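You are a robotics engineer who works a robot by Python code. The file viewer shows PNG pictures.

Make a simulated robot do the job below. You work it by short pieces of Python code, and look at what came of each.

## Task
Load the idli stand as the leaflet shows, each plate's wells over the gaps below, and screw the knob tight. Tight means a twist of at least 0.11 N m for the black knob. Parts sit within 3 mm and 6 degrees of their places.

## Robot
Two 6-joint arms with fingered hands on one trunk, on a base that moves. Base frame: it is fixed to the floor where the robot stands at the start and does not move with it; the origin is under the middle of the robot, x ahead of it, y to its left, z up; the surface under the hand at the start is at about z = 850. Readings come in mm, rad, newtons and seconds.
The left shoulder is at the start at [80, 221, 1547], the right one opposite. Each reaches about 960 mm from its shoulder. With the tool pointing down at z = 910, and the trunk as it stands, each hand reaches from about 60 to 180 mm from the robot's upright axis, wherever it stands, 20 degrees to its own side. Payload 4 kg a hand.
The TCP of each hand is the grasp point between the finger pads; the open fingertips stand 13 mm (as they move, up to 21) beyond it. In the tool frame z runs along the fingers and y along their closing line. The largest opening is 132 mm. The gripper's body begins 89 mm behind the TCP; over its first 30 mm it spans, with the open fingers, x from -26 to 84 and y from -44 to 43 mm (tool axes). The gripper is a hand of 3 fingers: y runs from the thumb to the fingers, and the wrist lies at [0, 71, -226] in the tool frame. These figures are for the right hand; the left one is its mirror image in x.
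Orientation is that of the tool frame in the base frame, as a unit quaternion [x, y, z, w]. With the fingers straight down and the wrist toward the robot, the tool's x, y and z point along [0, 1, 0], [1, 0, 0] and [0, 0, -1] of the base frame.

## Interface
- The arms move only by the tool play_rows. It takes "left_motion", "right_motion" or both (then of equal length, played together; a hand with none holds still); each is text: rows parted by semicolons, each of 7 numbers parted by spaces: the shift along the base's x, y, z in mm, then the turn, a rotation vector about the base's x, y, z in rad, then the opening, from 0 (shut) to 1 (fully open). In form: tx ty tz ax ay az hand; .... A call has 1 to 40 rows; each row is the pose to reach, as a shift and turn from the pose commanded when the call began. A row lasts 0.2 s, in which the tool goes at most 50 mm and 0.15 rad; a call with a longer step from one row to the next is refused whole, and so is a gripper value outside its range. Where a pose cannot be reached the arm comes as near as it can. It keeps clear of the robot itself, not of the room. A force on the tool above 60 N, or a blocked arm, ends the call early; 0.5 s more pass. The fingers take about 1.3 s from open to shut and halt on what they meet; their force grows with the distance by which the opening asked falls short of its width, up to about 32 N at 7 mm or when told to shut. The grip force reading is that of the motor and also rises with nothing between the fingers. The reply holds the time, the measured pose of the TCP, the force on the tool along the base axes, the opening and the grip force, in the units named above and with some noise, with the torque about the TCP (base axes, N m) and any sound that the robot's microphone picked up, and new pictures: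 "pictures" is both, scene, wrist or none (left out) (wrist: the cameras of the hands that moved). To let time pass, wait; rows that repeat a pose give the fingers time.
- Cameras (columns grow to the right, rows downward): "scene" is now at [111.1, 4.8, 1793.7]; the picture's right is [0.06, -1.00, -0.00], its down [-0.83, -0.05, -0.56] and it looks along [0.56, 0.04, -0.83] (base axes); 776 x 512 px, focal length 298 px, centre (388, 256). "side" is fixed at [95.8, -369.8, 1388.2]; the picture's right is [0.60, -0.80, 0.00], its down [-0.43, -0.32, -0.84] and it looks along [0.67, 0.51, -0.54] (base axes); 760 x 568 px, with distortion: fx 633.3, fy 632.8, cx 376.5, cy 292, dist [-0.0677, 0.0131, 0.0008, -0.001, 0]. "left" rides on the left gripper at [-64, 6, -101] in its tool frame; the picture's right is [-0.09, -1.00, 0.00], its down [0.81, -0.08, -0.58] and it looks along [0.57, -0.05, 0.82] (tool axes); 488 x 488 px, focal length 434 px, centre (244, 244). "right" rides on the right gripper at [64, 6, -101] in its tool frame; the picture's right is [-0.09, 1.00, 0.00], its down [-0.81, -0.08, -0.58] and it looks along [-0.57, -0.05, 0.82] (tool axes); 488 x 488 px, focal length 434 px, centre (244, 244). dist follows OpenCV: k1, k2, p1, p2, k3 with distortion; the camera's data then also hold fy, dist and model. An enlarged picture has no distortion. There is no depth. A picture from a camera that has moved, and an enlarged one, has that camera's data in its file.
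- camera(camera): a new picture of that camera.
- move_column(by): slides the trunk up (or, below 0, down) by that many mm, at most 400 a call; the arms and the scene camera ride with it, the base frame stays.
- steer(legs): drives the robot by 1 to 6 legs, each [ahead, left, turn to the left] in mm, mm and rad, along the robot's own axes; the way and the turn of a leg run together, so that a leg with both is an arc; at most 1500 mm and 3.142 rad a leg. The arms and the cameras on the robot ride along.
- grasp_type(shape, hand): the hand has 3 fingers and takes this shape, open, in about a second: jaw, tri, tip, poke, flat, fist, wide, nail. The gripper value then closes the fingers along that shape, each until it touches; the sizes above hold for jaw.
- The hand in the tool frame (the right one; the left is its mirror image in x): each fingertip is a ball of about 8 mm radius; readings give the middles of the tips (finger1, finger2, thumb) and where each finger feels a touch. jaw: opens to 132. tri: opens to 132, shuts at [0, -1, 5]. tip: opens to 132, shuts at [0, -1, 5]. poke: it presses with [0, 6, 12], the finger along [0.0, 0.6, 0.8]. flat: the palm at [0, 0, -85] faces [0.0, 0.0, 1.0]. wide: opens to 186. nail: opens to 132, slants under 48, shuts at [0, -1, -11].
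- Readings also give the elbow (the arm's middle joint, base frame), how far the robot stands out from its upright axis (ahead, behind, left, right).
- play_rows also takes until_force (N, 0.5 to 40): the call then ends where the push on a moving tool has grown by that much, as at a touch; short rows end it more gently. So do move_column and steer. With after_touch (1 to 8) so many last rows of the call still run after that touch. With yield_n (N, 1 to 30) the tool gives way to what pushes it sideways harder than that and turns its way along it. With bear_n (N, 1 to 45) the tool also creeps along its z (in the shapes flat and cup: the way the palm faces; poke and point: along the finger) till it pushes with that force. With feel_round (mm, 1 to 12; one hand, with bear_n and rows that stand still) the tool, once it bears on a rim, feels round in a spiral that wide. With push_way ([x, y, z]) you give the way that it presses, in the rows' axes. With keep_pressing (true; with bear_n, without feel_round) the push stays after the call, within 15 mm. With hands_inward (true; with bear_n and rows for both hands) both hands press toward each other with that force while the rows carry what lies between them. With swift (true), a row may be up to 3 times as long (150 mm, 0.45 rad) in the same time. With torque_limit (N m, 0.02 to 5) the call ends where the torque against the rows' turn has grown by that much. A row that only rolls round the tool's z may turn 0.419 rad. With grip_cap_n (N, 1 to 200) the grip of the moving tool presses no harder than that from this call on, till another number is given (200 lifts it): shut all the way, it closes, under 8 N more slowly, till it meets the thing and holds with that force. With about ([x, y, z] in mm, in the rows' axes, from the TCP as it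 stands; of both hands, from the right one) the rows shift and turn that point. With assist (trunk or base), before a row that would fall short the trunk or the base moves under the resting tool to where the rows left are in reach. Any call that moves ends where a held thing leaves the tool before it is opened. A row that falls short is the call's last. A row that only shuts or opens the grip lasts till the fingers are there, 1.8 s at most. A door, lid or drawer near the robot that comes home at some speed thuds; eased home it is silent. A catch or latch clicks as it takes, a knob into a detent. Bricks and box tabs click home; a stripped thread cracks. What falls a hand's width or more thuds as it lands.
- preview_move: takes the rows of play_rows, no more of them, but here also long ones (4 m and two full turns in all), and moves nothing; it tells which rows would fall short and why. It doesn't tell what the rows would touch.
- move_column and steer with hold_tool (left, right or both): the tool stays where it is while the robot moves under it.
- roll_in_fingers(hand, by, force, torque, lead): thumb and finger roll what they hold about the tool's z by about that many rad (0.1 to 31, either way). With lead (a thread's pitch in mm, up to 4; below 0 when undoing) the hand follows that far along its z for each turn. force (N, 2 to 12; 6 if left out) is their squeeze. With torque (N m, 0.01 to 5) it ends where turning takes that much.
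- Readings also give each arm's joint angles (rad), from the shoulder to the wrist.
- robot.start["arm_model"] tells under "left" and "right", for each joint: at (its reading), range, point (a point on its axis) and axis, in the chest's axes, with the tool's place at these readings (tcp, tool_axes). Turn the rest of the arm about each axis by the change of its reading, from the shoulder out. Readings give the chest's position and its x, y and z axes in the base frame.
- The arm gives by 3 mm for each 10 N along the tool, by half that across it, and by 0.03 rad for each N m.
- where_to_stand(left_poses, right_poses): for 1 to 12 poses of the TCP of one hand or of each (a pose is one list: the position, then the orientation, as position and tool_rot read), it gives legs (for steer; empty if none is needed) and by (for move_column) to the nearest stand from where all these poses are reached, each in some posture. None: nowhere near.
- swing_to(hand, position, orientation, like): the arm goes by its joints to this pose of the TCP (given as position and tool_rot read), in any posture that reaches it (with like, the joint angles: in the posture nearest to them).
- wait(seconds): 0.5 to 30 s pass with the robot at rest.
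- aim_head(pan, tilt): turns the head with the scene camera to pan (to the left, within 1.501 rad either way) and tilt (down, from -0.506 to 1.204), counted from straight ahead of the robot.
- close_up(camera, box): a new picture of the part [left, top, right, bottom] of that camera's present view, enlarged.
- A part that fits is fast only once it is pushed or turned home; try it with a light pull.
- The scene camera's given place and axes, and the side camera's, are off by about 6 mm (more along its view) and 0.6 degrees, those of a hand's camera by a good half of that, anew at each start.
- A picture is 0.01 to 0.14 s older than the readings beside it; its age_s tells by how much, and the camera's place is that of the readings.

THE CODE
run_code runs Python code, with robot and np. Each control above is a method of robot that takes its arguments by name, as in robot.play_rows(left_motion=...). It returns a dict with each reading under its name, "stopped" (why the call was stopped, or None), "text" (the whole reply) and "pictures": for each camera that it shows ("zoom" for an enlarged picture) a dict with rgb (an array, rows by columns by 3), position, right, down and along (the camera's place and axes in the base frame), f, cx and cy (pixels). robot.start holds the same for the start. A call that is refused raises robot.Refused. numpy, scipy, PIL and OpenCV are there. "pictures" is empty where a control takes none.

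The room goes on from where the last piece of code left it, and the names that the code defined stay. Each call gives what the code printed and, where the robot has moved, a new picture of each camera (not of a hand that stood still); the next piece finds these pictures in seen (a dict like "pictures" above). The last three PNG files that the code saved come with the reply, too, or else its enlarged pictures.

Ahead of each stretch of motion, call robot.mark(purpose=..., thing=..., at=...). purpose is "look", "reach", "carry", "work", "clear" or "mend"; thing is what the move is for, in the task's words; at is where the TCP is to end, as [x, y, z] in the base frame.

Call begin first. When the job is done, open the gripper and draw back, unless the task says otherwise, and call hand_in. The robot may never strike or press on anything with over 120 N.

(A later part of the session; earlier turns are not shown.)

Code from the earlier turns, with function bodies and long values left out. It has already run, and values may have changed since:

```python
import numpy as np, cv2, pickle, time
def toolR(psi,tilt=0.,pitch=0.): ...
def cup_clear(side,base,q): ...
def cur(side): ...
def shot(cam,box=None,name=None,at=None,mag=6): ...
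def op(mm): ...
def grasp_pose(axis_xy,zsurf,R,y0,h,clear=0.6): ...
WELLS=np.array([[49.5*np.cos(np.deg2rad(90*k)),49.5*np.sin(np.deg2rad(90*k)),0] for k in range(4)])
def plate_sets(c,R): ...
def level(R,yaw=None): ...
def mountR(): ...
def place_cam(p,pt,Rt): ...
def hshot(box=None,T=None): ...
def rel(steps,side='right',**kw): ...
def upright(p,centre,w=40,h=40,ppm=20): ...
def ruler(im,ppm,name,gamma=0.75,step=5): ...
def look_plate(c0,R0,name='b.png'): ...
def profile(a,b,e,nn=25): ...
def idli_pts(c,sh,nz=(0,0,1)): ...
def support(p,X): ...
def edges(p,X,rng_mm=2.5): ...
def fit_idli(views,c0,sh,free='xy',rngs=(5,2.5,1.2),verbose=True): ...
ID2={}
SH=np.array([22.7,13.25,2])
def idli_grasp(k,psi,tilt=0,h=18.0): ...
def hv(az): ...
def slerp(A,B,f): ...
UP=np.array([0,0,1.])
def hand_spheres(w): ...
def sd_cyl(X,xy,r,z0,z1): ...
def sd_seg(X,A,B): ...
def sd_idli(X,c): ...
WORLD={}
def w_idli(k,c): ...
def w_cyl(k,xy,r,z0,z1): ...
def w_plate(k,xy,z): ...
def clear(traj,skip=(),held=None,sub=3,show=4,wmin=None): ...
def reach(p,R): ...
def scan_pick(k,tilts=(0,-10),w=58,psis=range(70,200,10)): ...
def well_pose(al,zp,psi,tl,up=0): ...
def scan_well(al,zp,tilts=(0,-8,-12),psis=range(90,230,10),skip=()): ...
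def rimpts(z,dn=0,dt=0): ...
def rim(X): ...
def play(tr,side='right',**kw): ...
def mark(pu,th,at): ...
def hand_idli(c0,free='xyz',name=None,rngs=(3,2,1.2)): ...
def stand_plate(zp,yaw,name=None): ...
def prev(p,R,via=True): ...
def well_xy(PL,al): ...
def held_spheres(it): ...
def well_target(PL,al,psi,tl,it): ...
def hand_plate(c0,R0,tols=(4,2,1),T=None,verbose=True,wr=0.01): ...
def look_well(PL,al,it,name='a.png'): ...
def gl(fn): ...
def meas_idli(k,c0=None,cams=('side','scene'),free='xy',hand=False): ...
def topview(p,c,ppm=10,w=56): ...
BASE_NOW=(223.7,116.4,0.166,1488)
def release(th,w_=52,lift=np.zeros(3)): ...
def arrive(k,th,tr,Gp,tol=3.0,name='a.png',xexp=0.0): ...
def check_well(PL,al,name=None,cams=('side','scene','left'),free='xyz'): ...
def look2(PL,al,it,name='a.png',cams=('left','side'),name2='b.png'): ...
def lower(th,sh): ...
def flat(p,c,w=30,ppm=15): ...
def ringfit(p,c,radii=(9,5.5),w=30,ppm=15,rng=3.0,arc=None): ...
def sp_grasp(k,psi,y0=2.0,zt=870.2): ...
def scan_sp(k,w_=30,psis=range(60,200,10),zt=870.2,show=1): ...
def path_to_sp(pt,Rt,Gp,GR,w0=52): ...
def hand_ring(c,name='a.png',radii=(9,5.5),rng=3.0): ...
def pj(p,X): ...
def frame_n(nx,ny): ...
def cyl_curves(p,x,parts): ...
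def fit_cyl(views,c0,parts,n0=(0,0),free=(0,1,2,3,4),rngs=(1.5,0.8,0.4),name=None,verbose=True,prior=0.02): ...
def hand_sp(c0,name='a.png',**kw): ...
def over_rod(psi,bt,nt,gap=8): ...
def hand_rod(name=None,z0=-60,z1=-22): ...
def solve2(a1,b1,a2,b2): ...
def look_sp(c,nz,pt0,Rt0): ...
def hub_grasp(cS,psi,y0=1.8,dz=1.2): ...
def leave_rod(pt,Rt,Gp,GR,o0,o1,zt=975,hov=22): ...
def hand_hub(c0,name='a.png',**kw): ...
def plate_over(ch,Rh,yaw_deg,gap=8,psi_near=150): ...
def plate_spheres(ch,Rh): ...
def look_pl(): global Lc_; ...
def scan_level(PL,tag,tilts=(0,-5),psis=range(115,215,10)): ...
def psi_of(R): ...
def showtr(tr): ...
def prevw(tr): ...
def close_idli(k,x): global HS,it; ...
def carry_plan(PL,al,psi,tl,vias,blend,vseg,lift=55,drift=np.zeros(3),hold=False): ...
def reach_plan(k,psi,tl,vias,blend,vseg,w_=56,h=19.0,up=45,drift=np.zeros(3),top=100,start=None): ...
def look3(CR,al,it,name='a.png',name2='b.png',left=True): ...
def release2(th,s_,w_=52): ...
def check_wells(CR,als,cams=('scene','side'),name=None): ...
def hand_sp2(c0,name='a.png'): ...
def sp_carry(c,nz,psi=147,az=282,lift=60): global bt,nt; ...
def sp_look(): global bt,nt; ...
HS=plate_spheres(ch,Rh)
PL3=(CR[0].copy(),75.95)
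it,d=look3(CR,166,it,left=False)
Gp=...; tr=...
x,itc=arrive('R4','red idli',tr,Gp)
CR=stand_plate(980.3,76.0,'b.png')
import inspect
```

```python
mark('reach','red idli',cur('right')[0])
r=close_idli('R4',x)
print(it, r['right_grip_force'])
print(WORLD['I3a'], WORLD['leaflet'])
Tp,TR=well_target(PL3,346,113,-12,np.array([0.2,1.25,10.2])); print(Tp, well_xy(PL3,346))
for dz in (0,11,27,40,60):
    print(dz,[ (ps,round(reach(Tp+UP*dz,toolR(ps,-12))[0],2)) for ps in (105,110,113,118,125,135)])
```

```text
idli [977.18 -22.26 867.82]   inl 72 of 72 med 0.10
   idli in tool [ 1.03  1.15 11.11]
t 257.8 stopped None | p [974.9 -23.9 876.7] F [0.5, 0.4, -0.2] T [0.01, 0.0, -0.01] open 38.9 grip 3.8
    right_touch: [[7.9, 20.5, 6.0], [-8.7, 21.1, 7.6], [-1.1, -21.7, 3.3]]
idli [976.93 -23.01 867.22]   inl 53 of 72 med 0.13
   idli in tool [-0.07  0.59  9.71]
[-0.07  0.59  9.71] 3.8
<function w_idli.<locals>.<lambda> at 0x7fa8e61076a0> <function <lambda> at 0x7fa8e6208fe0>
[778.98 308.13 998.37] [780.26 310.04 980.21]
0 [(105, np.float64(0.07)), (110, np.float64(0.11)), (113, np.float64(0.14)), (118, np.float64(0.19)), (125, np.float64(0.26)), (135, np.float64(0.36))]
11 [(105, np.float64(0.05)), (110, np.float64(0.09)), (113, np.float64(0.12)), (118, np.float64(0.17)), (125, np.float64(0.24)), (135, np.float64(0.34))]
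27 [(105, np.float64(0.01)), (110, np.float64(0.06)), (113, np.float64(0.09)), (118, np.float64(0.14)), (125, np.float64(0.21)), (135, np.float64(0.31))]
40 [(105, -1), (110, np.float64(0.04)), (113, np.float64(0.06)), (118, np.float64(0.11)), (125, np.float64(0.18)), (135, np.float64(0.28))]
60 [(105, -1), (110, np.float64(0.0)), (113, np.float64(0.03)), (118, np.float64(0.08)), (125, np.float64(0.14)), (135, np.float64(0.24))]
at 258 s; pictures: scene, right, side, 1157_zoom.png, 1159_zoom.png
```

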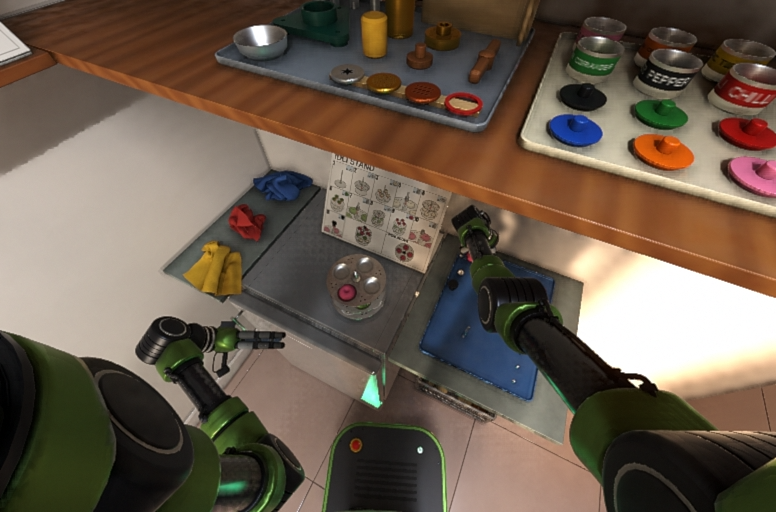

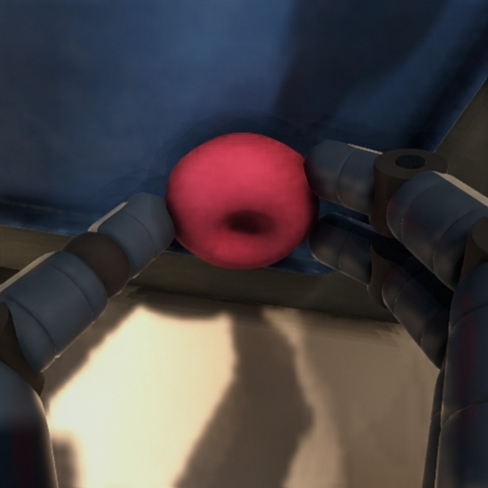

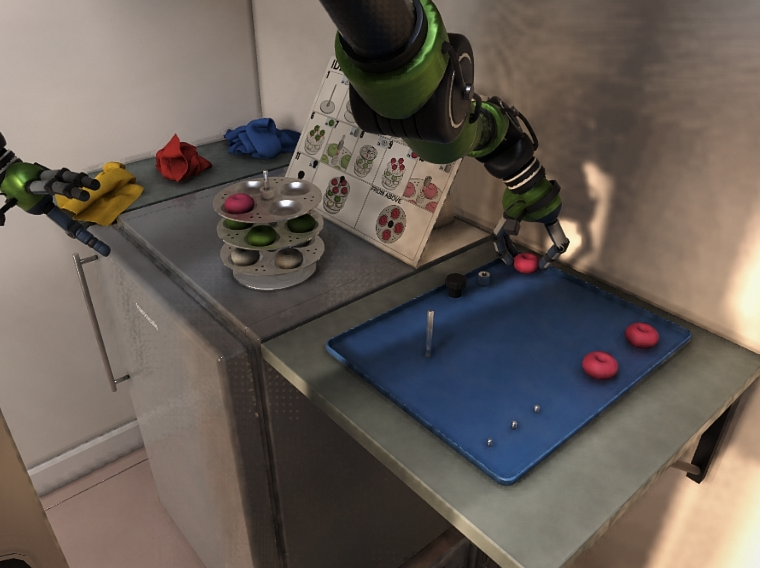

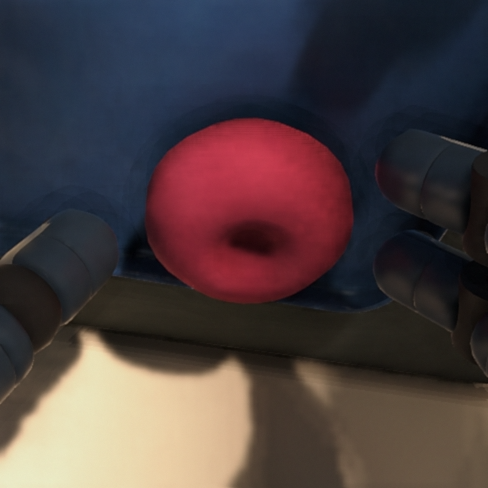

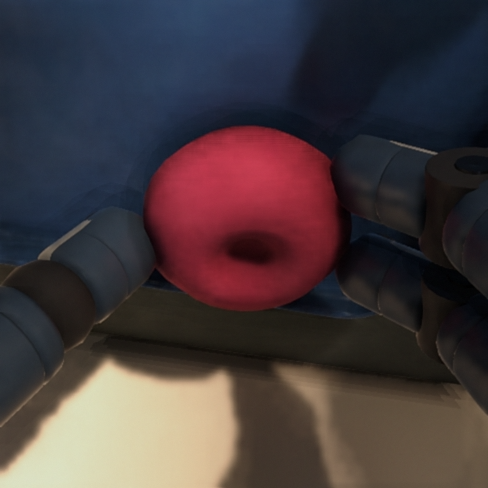

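```python
tr,Tp=carry_plan(PL3,346,115,-12,[((835,85,1015),112),((792,235,1030),118)],[(30,60),(70,60),(40,25),10],[32,44,40,26,14],lift=55,drift=np.array([-12,0,0.]))
showtr(tr); prevw(tr)
```

```text
clear: P3-held 5.9 @13.0; rod-f1 8.0 @13.0; P3hub-f1tip 14.1 @13.0; S2-held 31.1 @13.0; I2a-held 39.2 @13.0
   clear: rim-held 12.3 @0.0; leaflet-wrist 41.3 @0.0; spA-f1 46.6 @0.0
right 16 rows; max err 0.0 min margin 0.12 max dq 0.20 min elbow 0.60 end q [-0.71  0.57  0.    1.21 -0.74 -1.86 -1.25]
[973.01 -23.9  885.36] 98 0
[968.06 -23.68 907.02] 98 0
[953.7  -14.77 931.7 ] 99 0
[931.09   3.26 952.07] 102 0
[901.48  28.4  971.7 ] 105 0
[871.94  54.15 990.87] 108 0
[ 845.76   84.84 1006.96] 111 0
[ 827.09  118.45 1017.09] 113 0
[ 814.72  155.75 1022.07] 115 0
[ 803.84  193.7  1025.87] 116 0
[ 795.03  226.02 1028.42] 117 0
[ 789.25  251.17 1028.81] 117 0
[ 784.65  276.5  1027.37] 116 0
[ 780.7   298.77 1025.95] 115 0
[ 779.08  307.88 1018.1 ] 115 0
[ 779.05  308.09 1009.37] 115 0
every row is in reach
at 258 s; pictures: scene, side
```

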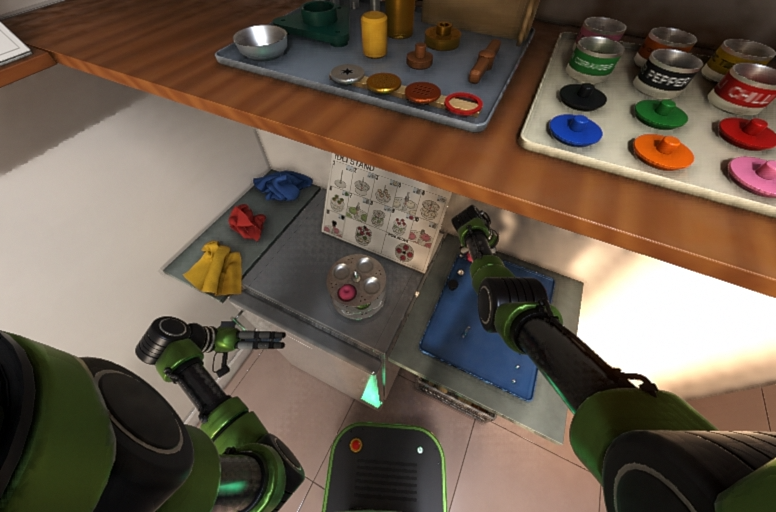

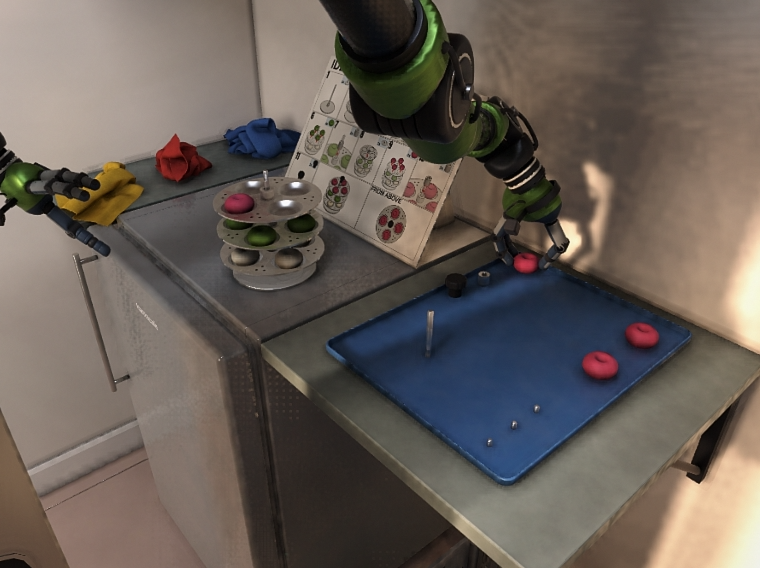

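```python
for w in (40,46,52):
    print(w); clear([(p,R,op(w)) for p,R,o in tr[-6:]]+[(Tp,tr[-1][1],op(w))],skip=('floor','P3'),show=4)
for ps in (108,110,113,115,118):
    Tp_,TR_=well_target(PL3,346,ps,-12,np.array([0.2,1.25,10.2]))
    print(ps); clear([(Tp_+UP*20,TR_,op(52)),(Tp_,TR_,op(52))],skip=('floor','P3'),show=3)
```

```text
40
   clear: P3hub-f1tip 6.4 @6.0; rod-f1 9.0 @2.7; S2-f1nail 20.6 @6.0; I2d-f1nail 33.6 @6.0
46
   clear: P3hub-f1tip 6.8 @6.0; rod-f1 8.5 @2.7; S2-f1nail 20.6 @6.0; I2d-f1nail 33.4 @6.0
52
   clear: P3hub-f1tip 7.2 @6.0; rod-f1tip 8.3 @2.7; S2-f1nail 20.9 @6.0; I2d-f1nail 33.4 @6.0
108
   clear: P3hub-f1tip 11.8 @1.0; rod-f1tip 18.8 @0.0; S2-f1nail 24.4 @1.0
110
   clear: P3hub-f1tip 10.5 @1.0; rod-f1 17.2 @1.0; S2-f1nail 23.4 @1.0
113
   clear: P3hub-f1tip 8.5 @1.0; rod-f1 14.6 @1.0; S2-f1nail 21.8 @1.0
115
   clear: P3hub-f1tip 7.2 @1.0; rod-f1 12.8 @1.0; S2-f1nail 20.9 @1.0
118
   clear: P3hub-f1tip 5.2 @1.0; rod-f1 10.2 @1.0; S2-f1nail 19.5 @1.0
at 258 s; pictures: none, as the robot has not moved
```

```python
tr,Tp=carry_plan(PL3,346,113,-12,[((835,85,1015),111),((800,238,1029),116)],[(30,60),(70,60),(40,25),10],[32,44,40,26,14],lift=55,drift=np.array([-12,0,0.]))
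clear([(p,R,op(41)) for p,R,o in tr[-6:]],skip=('floor','P3'),show=4)
mark('carry','red idli',tr[-1][0]); r=play(tr)
it,d=look3(CR,346,it)
```

```text
clear: P3-held 5.9 @13.0; rod-f1 9.4 @13.0; P3hub-f1tip 14.4 @13.0; S2-held 31.1 @13.0; I2a-held 39.3 @13.0
   clear: rim-held 12.3 @0.0; leaflet-wrist 41.3 @0.0; spA-f1 46.6 @0.0
right 16 rows; max err 0.0 min margin 0.10 max dq 0.20 min elbow 0.60 end q [-0.71  0.58  0.    1.2  -0.74 -1.88 -1.22]
   clear: P3hub-f1tip 10.4 @5.0; rod-f1 11.5 @2.7; S2-f1nail 29.9 @5.0; I2d-f1nail 44.0 @5.0
right 16 rows; max err 0.0 min margin 0.10 max dq 0.20 min elbow 0.60 end q [-0.71  0.58  0.    1.2  -0.74 -1.88 -1.22]
t 262.3 stopped None | p [ 782.1  308.6 1010.6] F [-0.2, 0.6, -0.5] T [0.02, -0.02, -0.02] open 38.2 grip 3.4
    right_touch: [[7.3, 20.0, 6.0], [-10.7, 20.8, 7.7], [-0.1, -19.6, 4.7]]
   off [3.12 0.47 1.23] [-2.77  4.46  1.16]
idli [784.73 310.56 999.73]   inl 53 of 72 med 0.09
   idli in tool [-0.92  0.78 11.29]
plate c [733.13 323.44 981.21] normal(deg) [-0.8   0.21] wells at 75.9 n [3, 0, 0, 0, 0] rms 0.00
   hand: well - idli [ -2.82   0.64 -17.79] tcp over well rim 28.7
   by reading [ -4.77  -0.47 -18.61]
   3 cams [ -2.67   0.41 -18.64]
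at 262 s; pictures: scene, right, side, a.png, b.png
```

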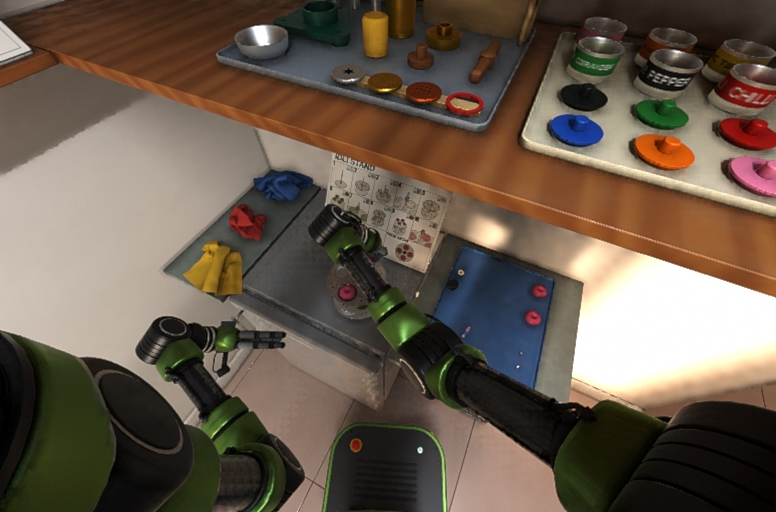

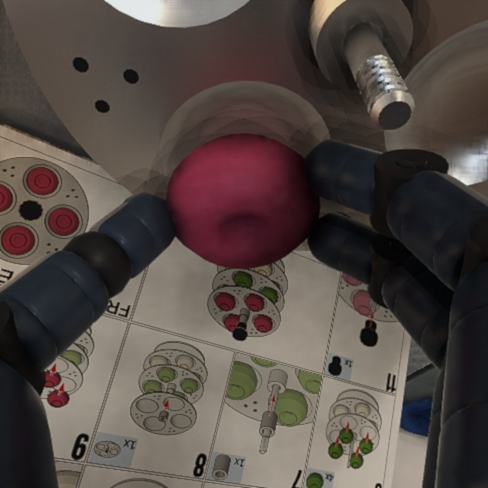

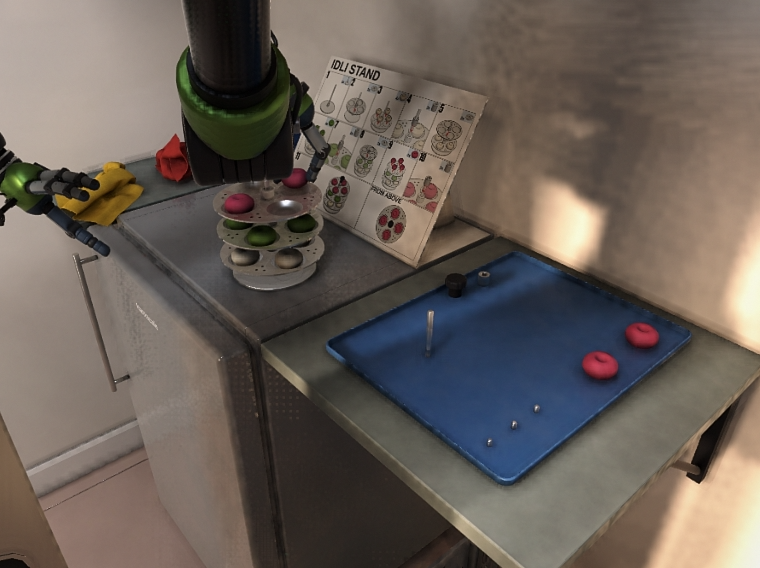

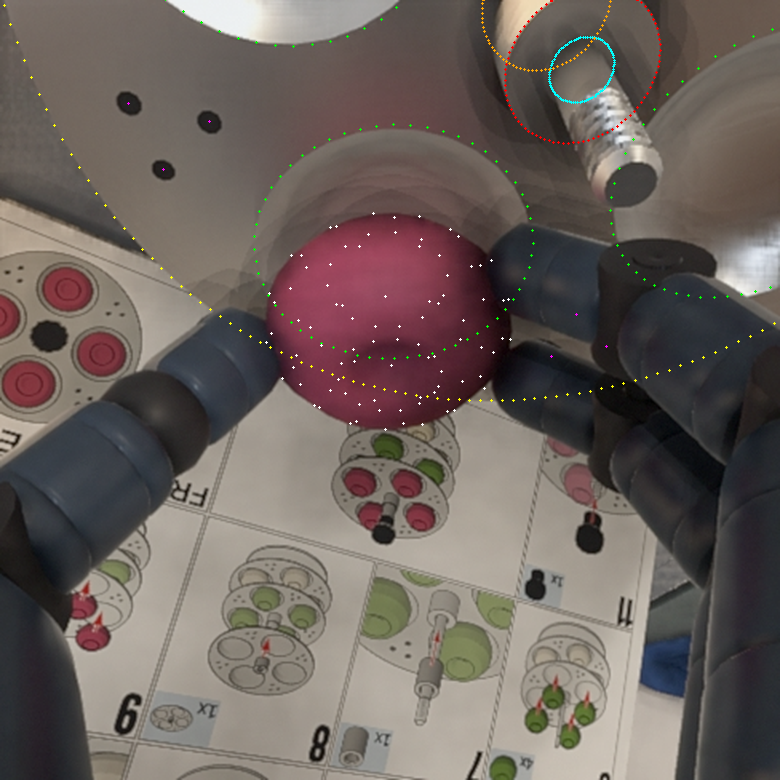

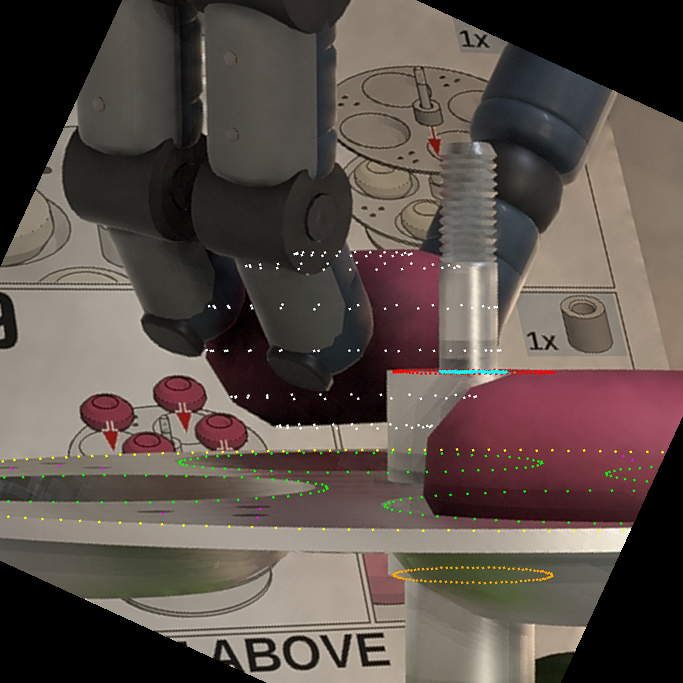

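```python
r=lower('red idli',[-2.3,0.4,-11.3])
it,d=look3(CR,346,it,left=True)
```

```text
t 263.4 stopped None | p [778.7 307.6 999.5] F [0.2, 0.3, -0.4] T [0.02, -0.01, 0.03] open 38.2 grip 3.0
    right_touch: [[8.7, 21.4, 6.8], [-10.7, 21.4, 7.8], [-1.3, -20.5, 4.8]]
idli [781.42 309.69 988.57]   inl 46 of 72 med 0.15
   idli in tool [-1.04  0.87 11.37]
plate c [732.25 322.28 981.56] normal(deg) [-0.8   0.21] wells at 75.9 n [3, 0, 0, 0, 0] rms 0.01
   hand: well - idli [-0.39  0.35 -6.29] tcp over well rim 17.2
   by reading [-1.46  0.4  -7.45]
   3 cams [-0.28  0.45 -7.33]
at 263 s; pictures: scene, right, side, a.png, b.png
```

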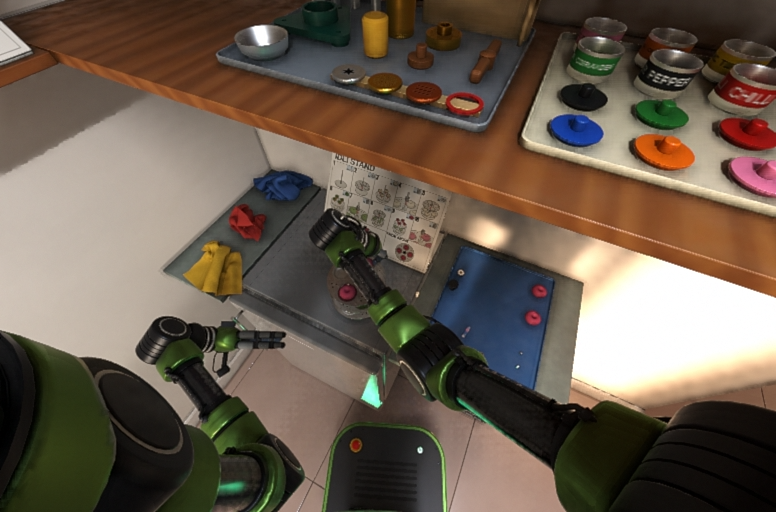

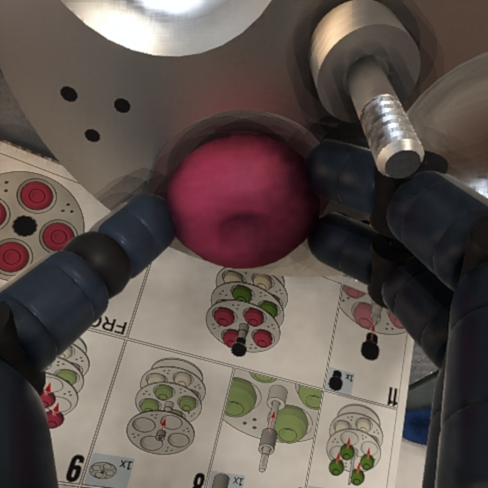

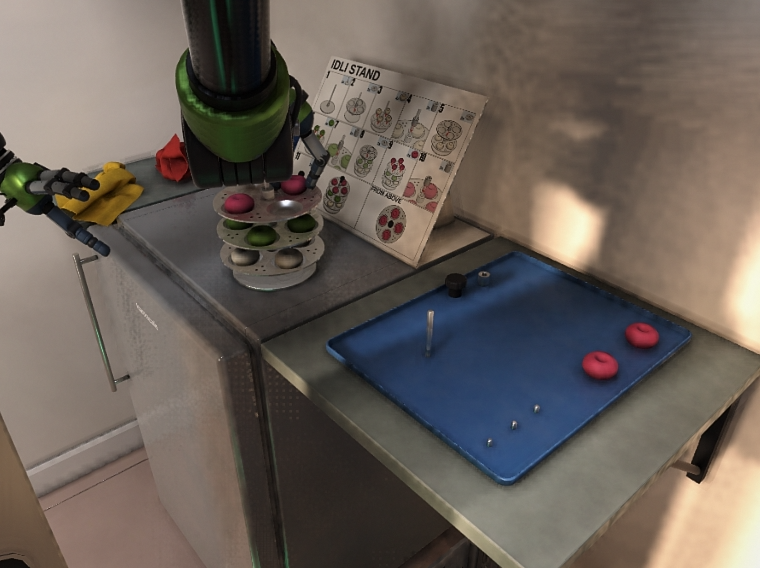

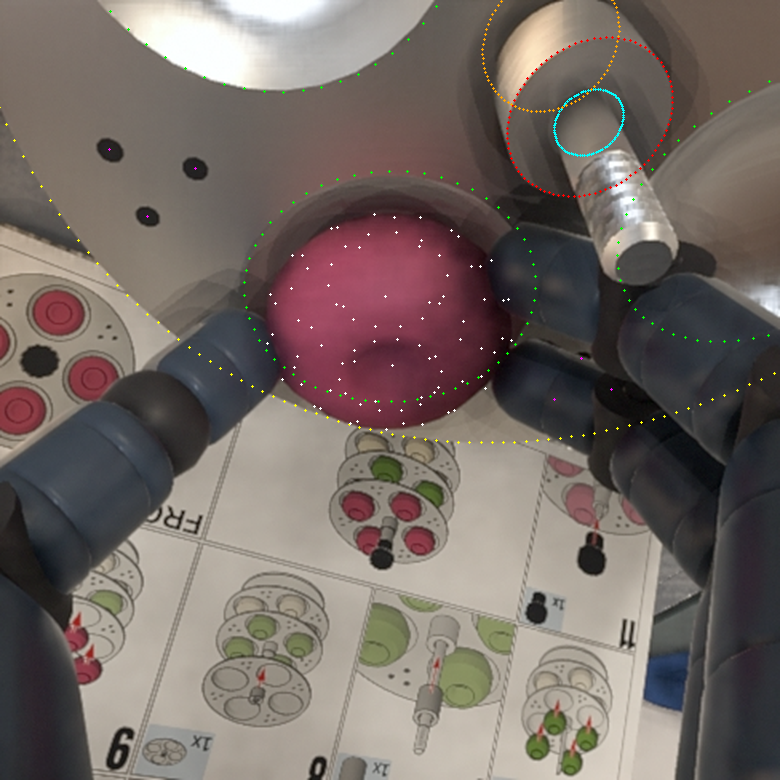

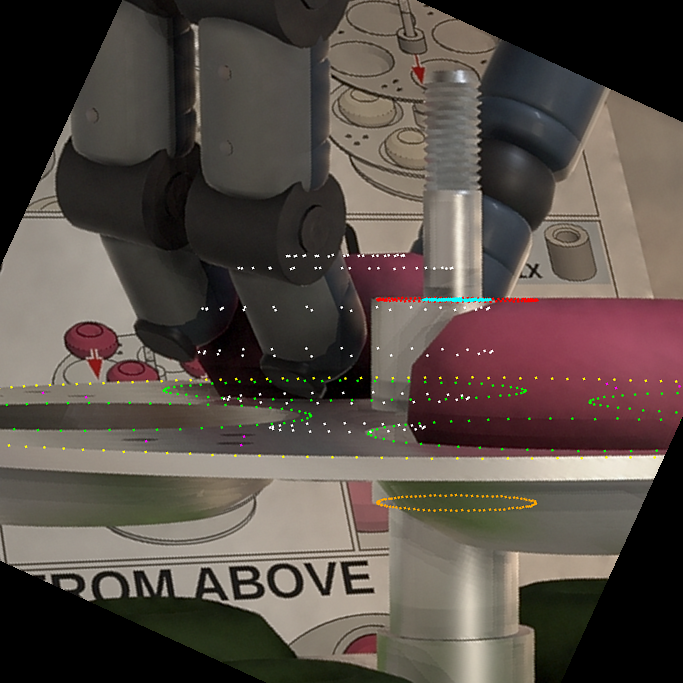

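```python
r=release('red idli',52)
pt,Rt=cur('right')
WORLD['I3b']=w_idli_ if False else WORLD['I3a']
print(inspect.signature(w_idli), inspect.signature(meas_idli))
w_idli('I3b',well_xy(PL3,346)+UP*2.6)
check_wells(CR,[346],cams=('side','right','left')) if False else None
c0,R0=CR; wc=c0+R0@WELLS[3]; print(wc)
x=hand_idli(wc+UP*2.6,'xyz',name='a.png'); ch,Rh=hand_plate(c0,R0,wr=1.0,tols=(4,2,1)); print(ch+Rh@WELLS[3]-x[:3])
for k in ('R2','R3'):
    cc=ID2[k][:3]; vs=[shot('scene',at=cc,mag=12),shot('side',at=cc,mag=8)]
    xx=fit_idli(vs,cc,SH,'xy',verbose=False); print(k,xx[:3],xx[:3]-cc)
```

```text
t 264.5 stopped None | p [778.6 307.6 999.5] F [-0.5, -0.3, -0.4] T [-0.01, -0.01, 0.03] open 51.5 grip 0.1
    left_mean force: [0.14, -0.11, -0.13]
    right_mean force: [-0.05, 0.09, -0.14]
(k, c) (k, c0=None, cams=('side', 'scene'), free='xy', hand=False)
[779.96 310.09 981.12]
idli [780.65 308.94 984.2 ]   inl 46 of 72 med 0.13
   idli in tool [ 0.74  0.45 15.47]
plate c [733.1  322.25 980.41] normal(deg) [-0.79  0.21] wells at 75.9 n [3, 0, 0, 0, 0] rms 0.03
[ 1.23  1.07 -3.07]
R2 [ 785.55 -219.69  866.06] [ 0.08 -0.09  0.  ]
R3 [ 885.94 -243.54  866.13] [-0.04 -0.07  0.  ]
at 265 s; pictures: scene, right, side, a.png
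```

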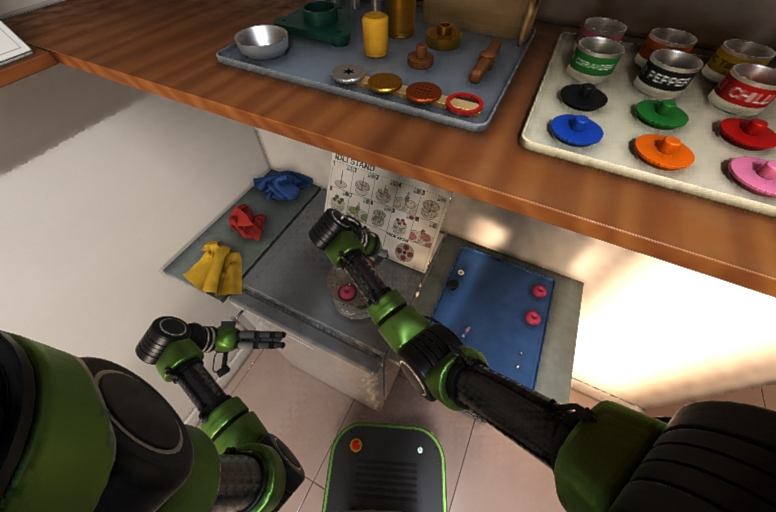

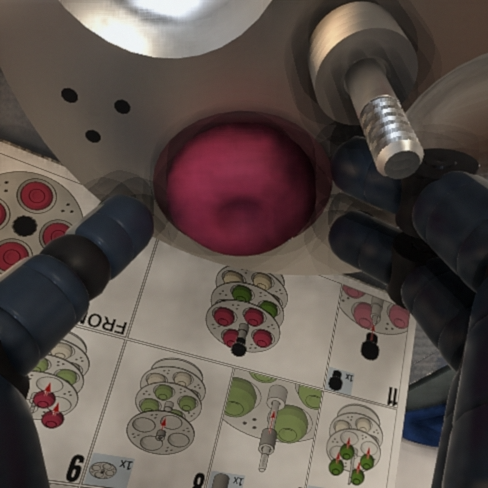

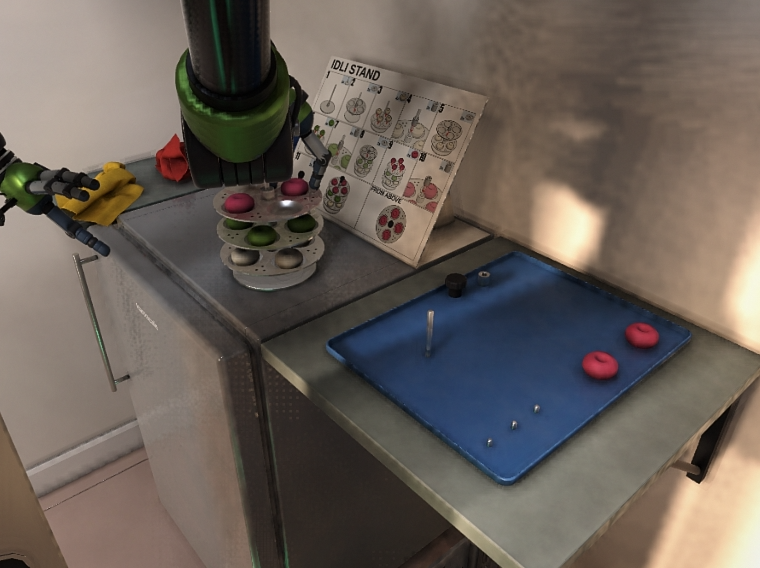

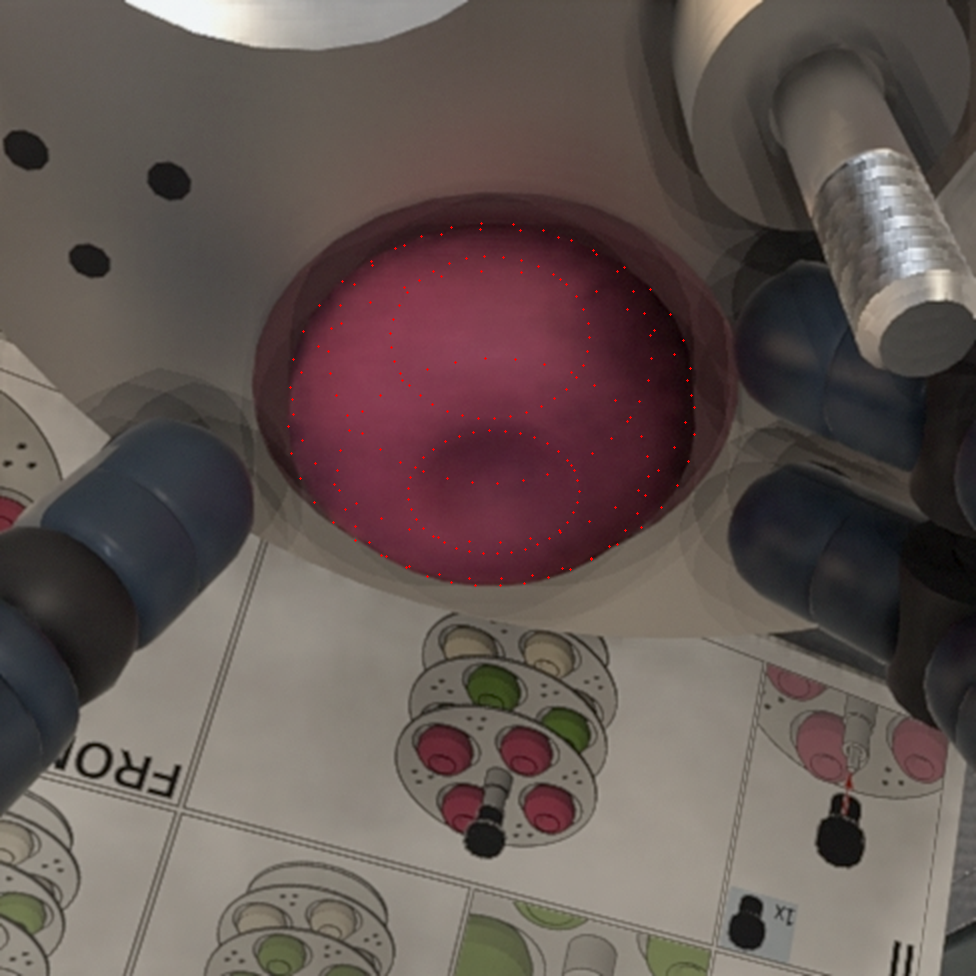

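```python
print(WORLD['I3b'] is WORLD['I3a'])
scan_pick('R3',tilts=(0,),w=56,psis=range(110,200,10)); scan_pick('R2',tilts=(0,),w=56,psis=range(110,200,10))
tr,Gp=reach_plan('R3',140,0,[((805,215,1034),118,-11),((845,20,1010),128,-5)],[(14,20),(40,60),(70,70),(60,35),12],[22,32,44,44,32,16],up=29,drift=np.array([1.5,-1,0.]),top=85)
showtr(tr)
```

```text
False
R3 0 110:3(rim) 120:7(rim) 130:12(rim) 140:17(rim) 150:23(rim)
R2 0 110:4(rim) 120:8(rim) 130:13(rim) 140:18(rim) 150:24(rim)
   clear: I3b-f1tip 9.5 @0.0; P3hub-f1tip 9.6 @0.0; rod-f1tip 11.9 @1.7; S2-f1nail 28.7 @0.0; I2d-f1nail 42.4 @0.0
   clear: R3-f1tip 6.5 @4.0; rim-thtip 17.4 @4.0; R2-f1 29.7 @4.0; wall-th 50.3 @1.0
right 22 rows; max err 0.0 min margin 0.11 max dq 0.10 min elbow 1.16 end q [ 0.38  0.37  0.    1.16 -0.38 -0.93 -2.52]
every row is in reach
[ 779.03  307.31 1007.82] 113 52
[ 780.54  304.11 1023.17] 113 52
[ 785.45  286.91 1029.68] 114 53
[ 793.24  258.28 1031.4 ] 116 53
[ 800.94  228.63 1032.22] 117 54
[ 807.96  198.72 1030.95] 119 54
[ 815.99  161.42 1027.39] 121 54
[ 824.4   120.44 1022.36] 123 54
[ 832.79   79.45 1017.3 ] 125 54
[ 840.8    38.45 1011.73] 127 54
[ 848.22   -2.55 1005.41] 129 54
[855.08 -43.52 998.36] 131 55
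[861.58 -84.48 990.86] 133 55
[ 868.08 -125.44  983.36] 135 55
[ 874.58 -166.39  975.86] 136 55
[ 880.79 -205.54  967.79] 138 56
[ 885.17 -233.12  955.24] 139 56
[ 886.91 -244.09  937.97] 140 56
[ 886.94 -244.27  916.08] 140 56
[ 886.94 -244.27  900.25] 140 56
[ 886.94 -244.27  884.94] 140 56
[ 886.94 -244.27  876.6 ] 140 56
at 265 s; pictures: scene, side
```

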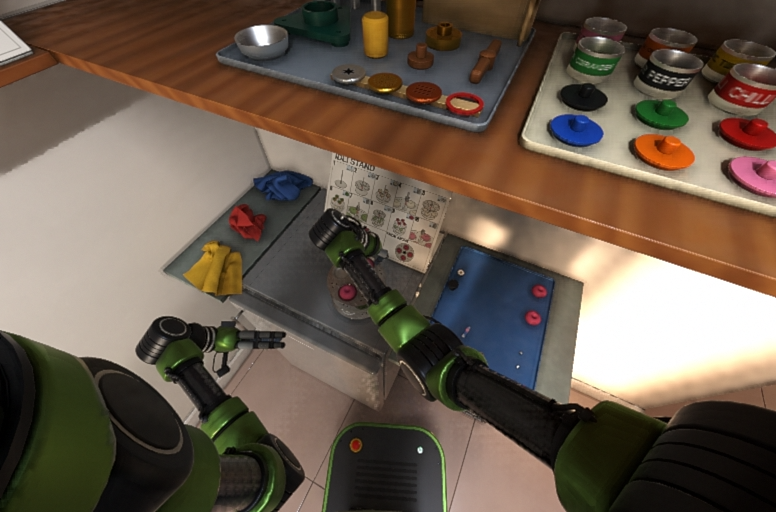

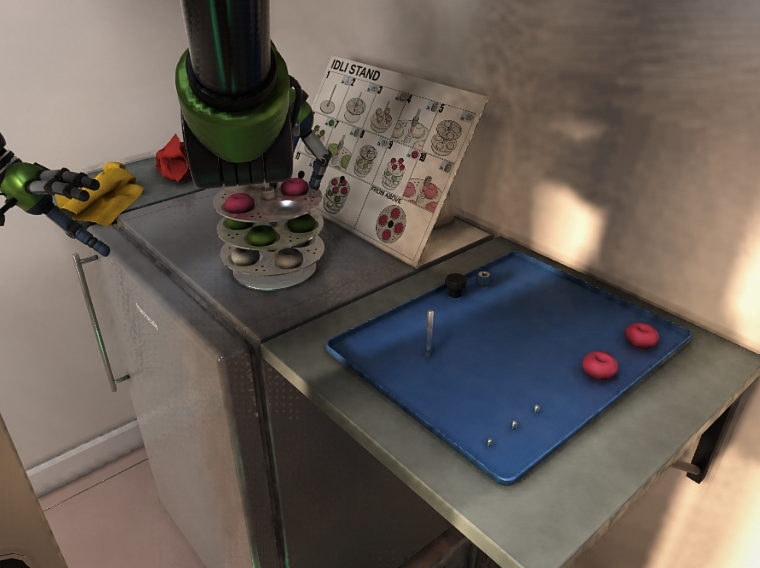

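```python
x,itc=arrive('R3','red idli',tr,Gp)
print(itc)
CR=stand_plate(980.3,75.9); print(CR[0]); check_wells(CR,[166,346])
```

```text
right 22 rows; max err 0.0 min margin 0.11 max dq 0.10 min elbow 1.16 end q [ 0.38  0.37  0.    1.16 -0.38 -0.93 -2.52]
t 270.2 stopped None | p [ 886.9 -242.8  875.7] F [0.3, 0.4, -0.5] T [-0.01, -0.01, 0.04] open 55.7 grip 0.1
   off [-0.04  1.47 -0.9 ] [ 2.66 -0.97  0.95]
idli [ 886.99 -241.67  866.13]   inl 72 of 72 med 0.11
   idli in tool [-0.9   0.65  9.58]
[-0.9   0.65  9.58]
plate c [731.5  322.17 980.34] normal(deg) [0.01 0.04] wells at 76.1 n [12, 11] rms 0.05
[731.5  322.17 980.34]
  well 166: off [ 0.11 -0.44  0.11] tilt [-0.23  0.21]
  well 346: off [-1.13 -1.23  0.41] tilt [1.67 1.18]
at 270 s; pictures: scene, right, side, a.png
```

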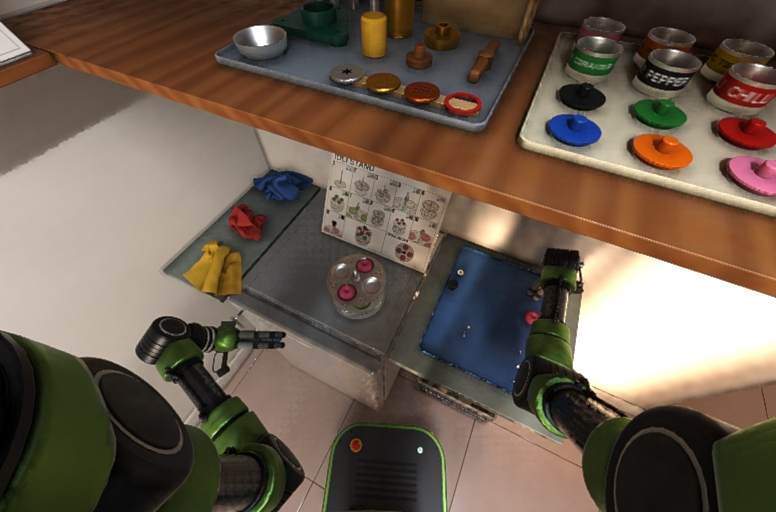

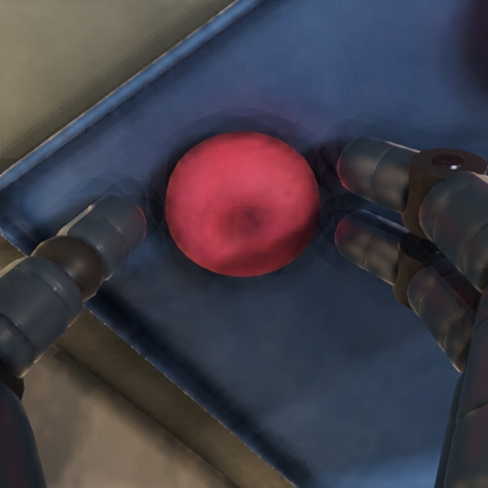

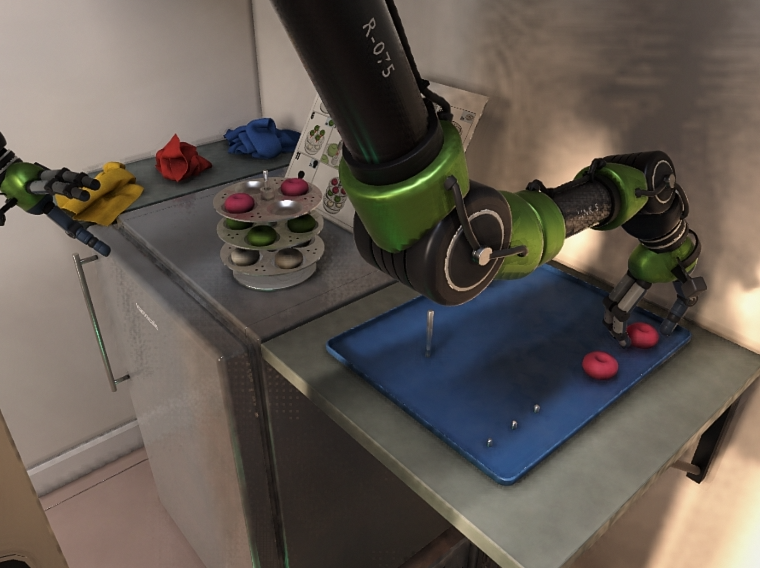

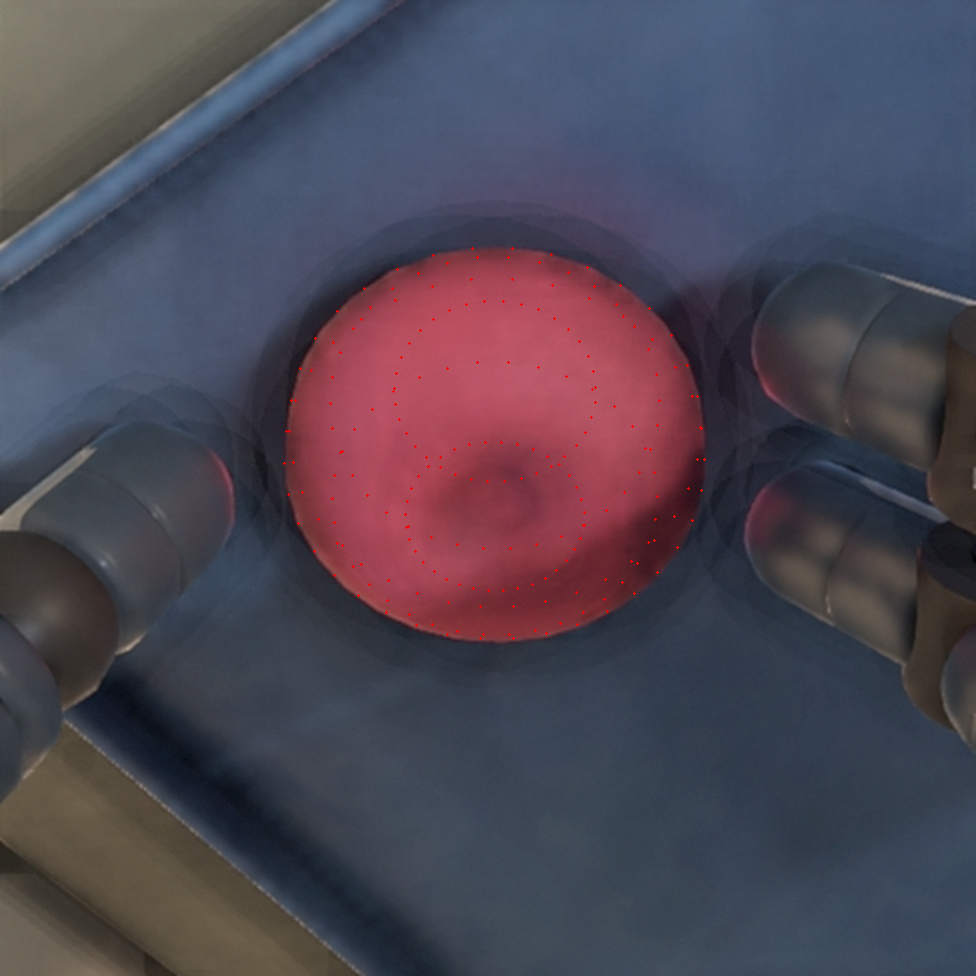

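```python
PL3=(np.r_[CR[0][:2],980.3],76.1)
r=close_idli('R3',x); print(it,r['right_grip_force'])
for ps in (145,150,155,160,165,170):
    Tp_,TR_=well_target(PL3,76,ps,0,np.array([0.2,1.25,10.2]))
    print(ps,[round(reach(Tp_+UP*dz,TR_)[0],2) for dz in (0,30,60)]); clear([(Tp_+UP*30,TR_,op(52)),(Tp_,TR_,op(52))],skip=('floor','P3','S2'),show=4)
tr,Tp=carry_plan(PL3,76,158,0,[((835,40,1020),146),((772,300,1062),154)],[(30,60),(70,70),(50,30),10],[32,44,42,28,14],lift=55,hold=r['right_grip_force']<2.5)
clear([(p,R,op(41)) for p,R,o in tr[-9:]],skip=('floor','P3'),show=4,held=HS)
showtr(tr)
```

```text
idli [ 886.76 -241.86  866.83]   inl 72 of 72 med 0.04
   idli in tool [-0.6   0.7   8.88]
t 271.2 stopped None | p [ 884.7 -243.6  878.1] F [0.0, 0.8, 0.8] T [0.02, 0.03, 0.01] open 36.6 grip 3.5
    right_touch: [[9.6, 20.8, 5.8], [-7.9, 20.4, 5.5], [0.1, -21.2, 5.2]]
idli [ 884.37 -243.3   867.83]   inl 61 of 72 med 0.09
   idli in tool [ 0.01  0.44 10.27]
[ 0.01  0.44 10.27] 3.5
145 [np.float64(0.34), np.float64(0.28), np.float64(0.22)]
   clear: I3b-thtip 10.3 @1.0; I3a-f1tip 23.2 @1.0; I2d-thnail 30.9 @1.0; P3hub-thtip 31.0 @1.0
150 [np.float64(0.39), np.float64(0.32), np.float64(0.26)]
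   clear: I3b-thtip 12.6 @1.0; I3a-f1tip 20.4 @1.0; I2d-thnail 30.9 @1.0; I2b-f1nail 31.9 @1.0
155 [np.float64(0.43), np.float64(0.37), np.float64(0.31)]
   clear: I3b-thtip 15.2 @1.0; I3a-f1tip 17.6 @1.0; I2d-thnail 30.9 @1.0; I2b-f1nail 31.9 @1.0
160 [np.float64(0.47), np.float64(0.41), np.float64(0.35)]
   clear: I3a-f1tip 15.1 @1.0; I3b-thtip 18.0 @1.0; I2d-thnail 30.9 @1.0; I2b-f1nail 31.9 @1.0
165 [np.float64(0.52), np.float64(0.45), np.float64(0.39)]
   clear: I3a-f1tip 12.6 @1.0; I3b-thtip 21.0 @1.0; I2d-thnail 31.1 @1.0; I2b-f1nail 31.9 @1.0
170 [np.float64(0.56), np.float64(0.5), np.float64(0.43)]
   clear: I3a-f1tip 10.4 @1.0; I3b-thtip 24.0 @1.0; P3hub-f1tip 29.6 @1.0; I2d-thnail 31.6 @1.0
   clear: rod-held 3.5 @15.7; P3-held 4.0 @19.0; P3hub-held 16.1 @19.0; I3b-held 25.1 @16.0; I3a-held 26.6 @19.0
   clear: rim-held 21.0 @0.0; R2-f1 44.6 @0.0; wall-th 58.8 @0.0
right 22 rows; max err 0.0 min margin 0.31 max dq 0.09 min elbow 1.10 end q [-0.79  0.64  0.    1.1  -0.67 -1.56 -1.86]
   clear: rod-held 3.5 @4.7; P3hub-held 16.1 @8.0; I3a-f1nail 20.3 @8.0; I3b-thnail 22.2 @8.0
[ 884.7  -243.6   886.71] 140 0
[ 884.64 -243.26  907.66] 140 0
[ 882.47 -230.89  928.69] 140 0
[ 877.72 -203.79  944.51] 141 0
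[ 871.01 -165.49  957.03] 142 0
[ 863.92 -125.02  969.44] 143 0
[856.83 -84.54 981.84] 143 0
[849.73 -44.07 994.24] 144 0
[ 842.5    -3.54 1006.38] 145 0
[ 834.48   37.12 1016.91] 146 0
[ 825.97   76.29 1025.35] 147 0
[ 816.68  115.6  1032.21] 148 0
[ 807.15  154.93 1038.57] 150 0
[ 797.62  194.27 1044.92] 151 0
[ 788.09  233.6  1051.27] 152 0
[ 778.94  270.73 1056.53] 153 0
[ 771.34  298.2  1056.28] 154 0
[ 763.09  323.17 1049.38] 155 0
[ 754.34  345.93 1037.06] 157 0
[ 747.44  363.88 1027.23] 158 0
[ 744.87  370.58 1016.11] 158 0
[ 744.81  370.72 1007.6 ] 158 0
at 271 s; pictures: scene, right, side, 1226_zoom.png, 1228_zoom.png
```

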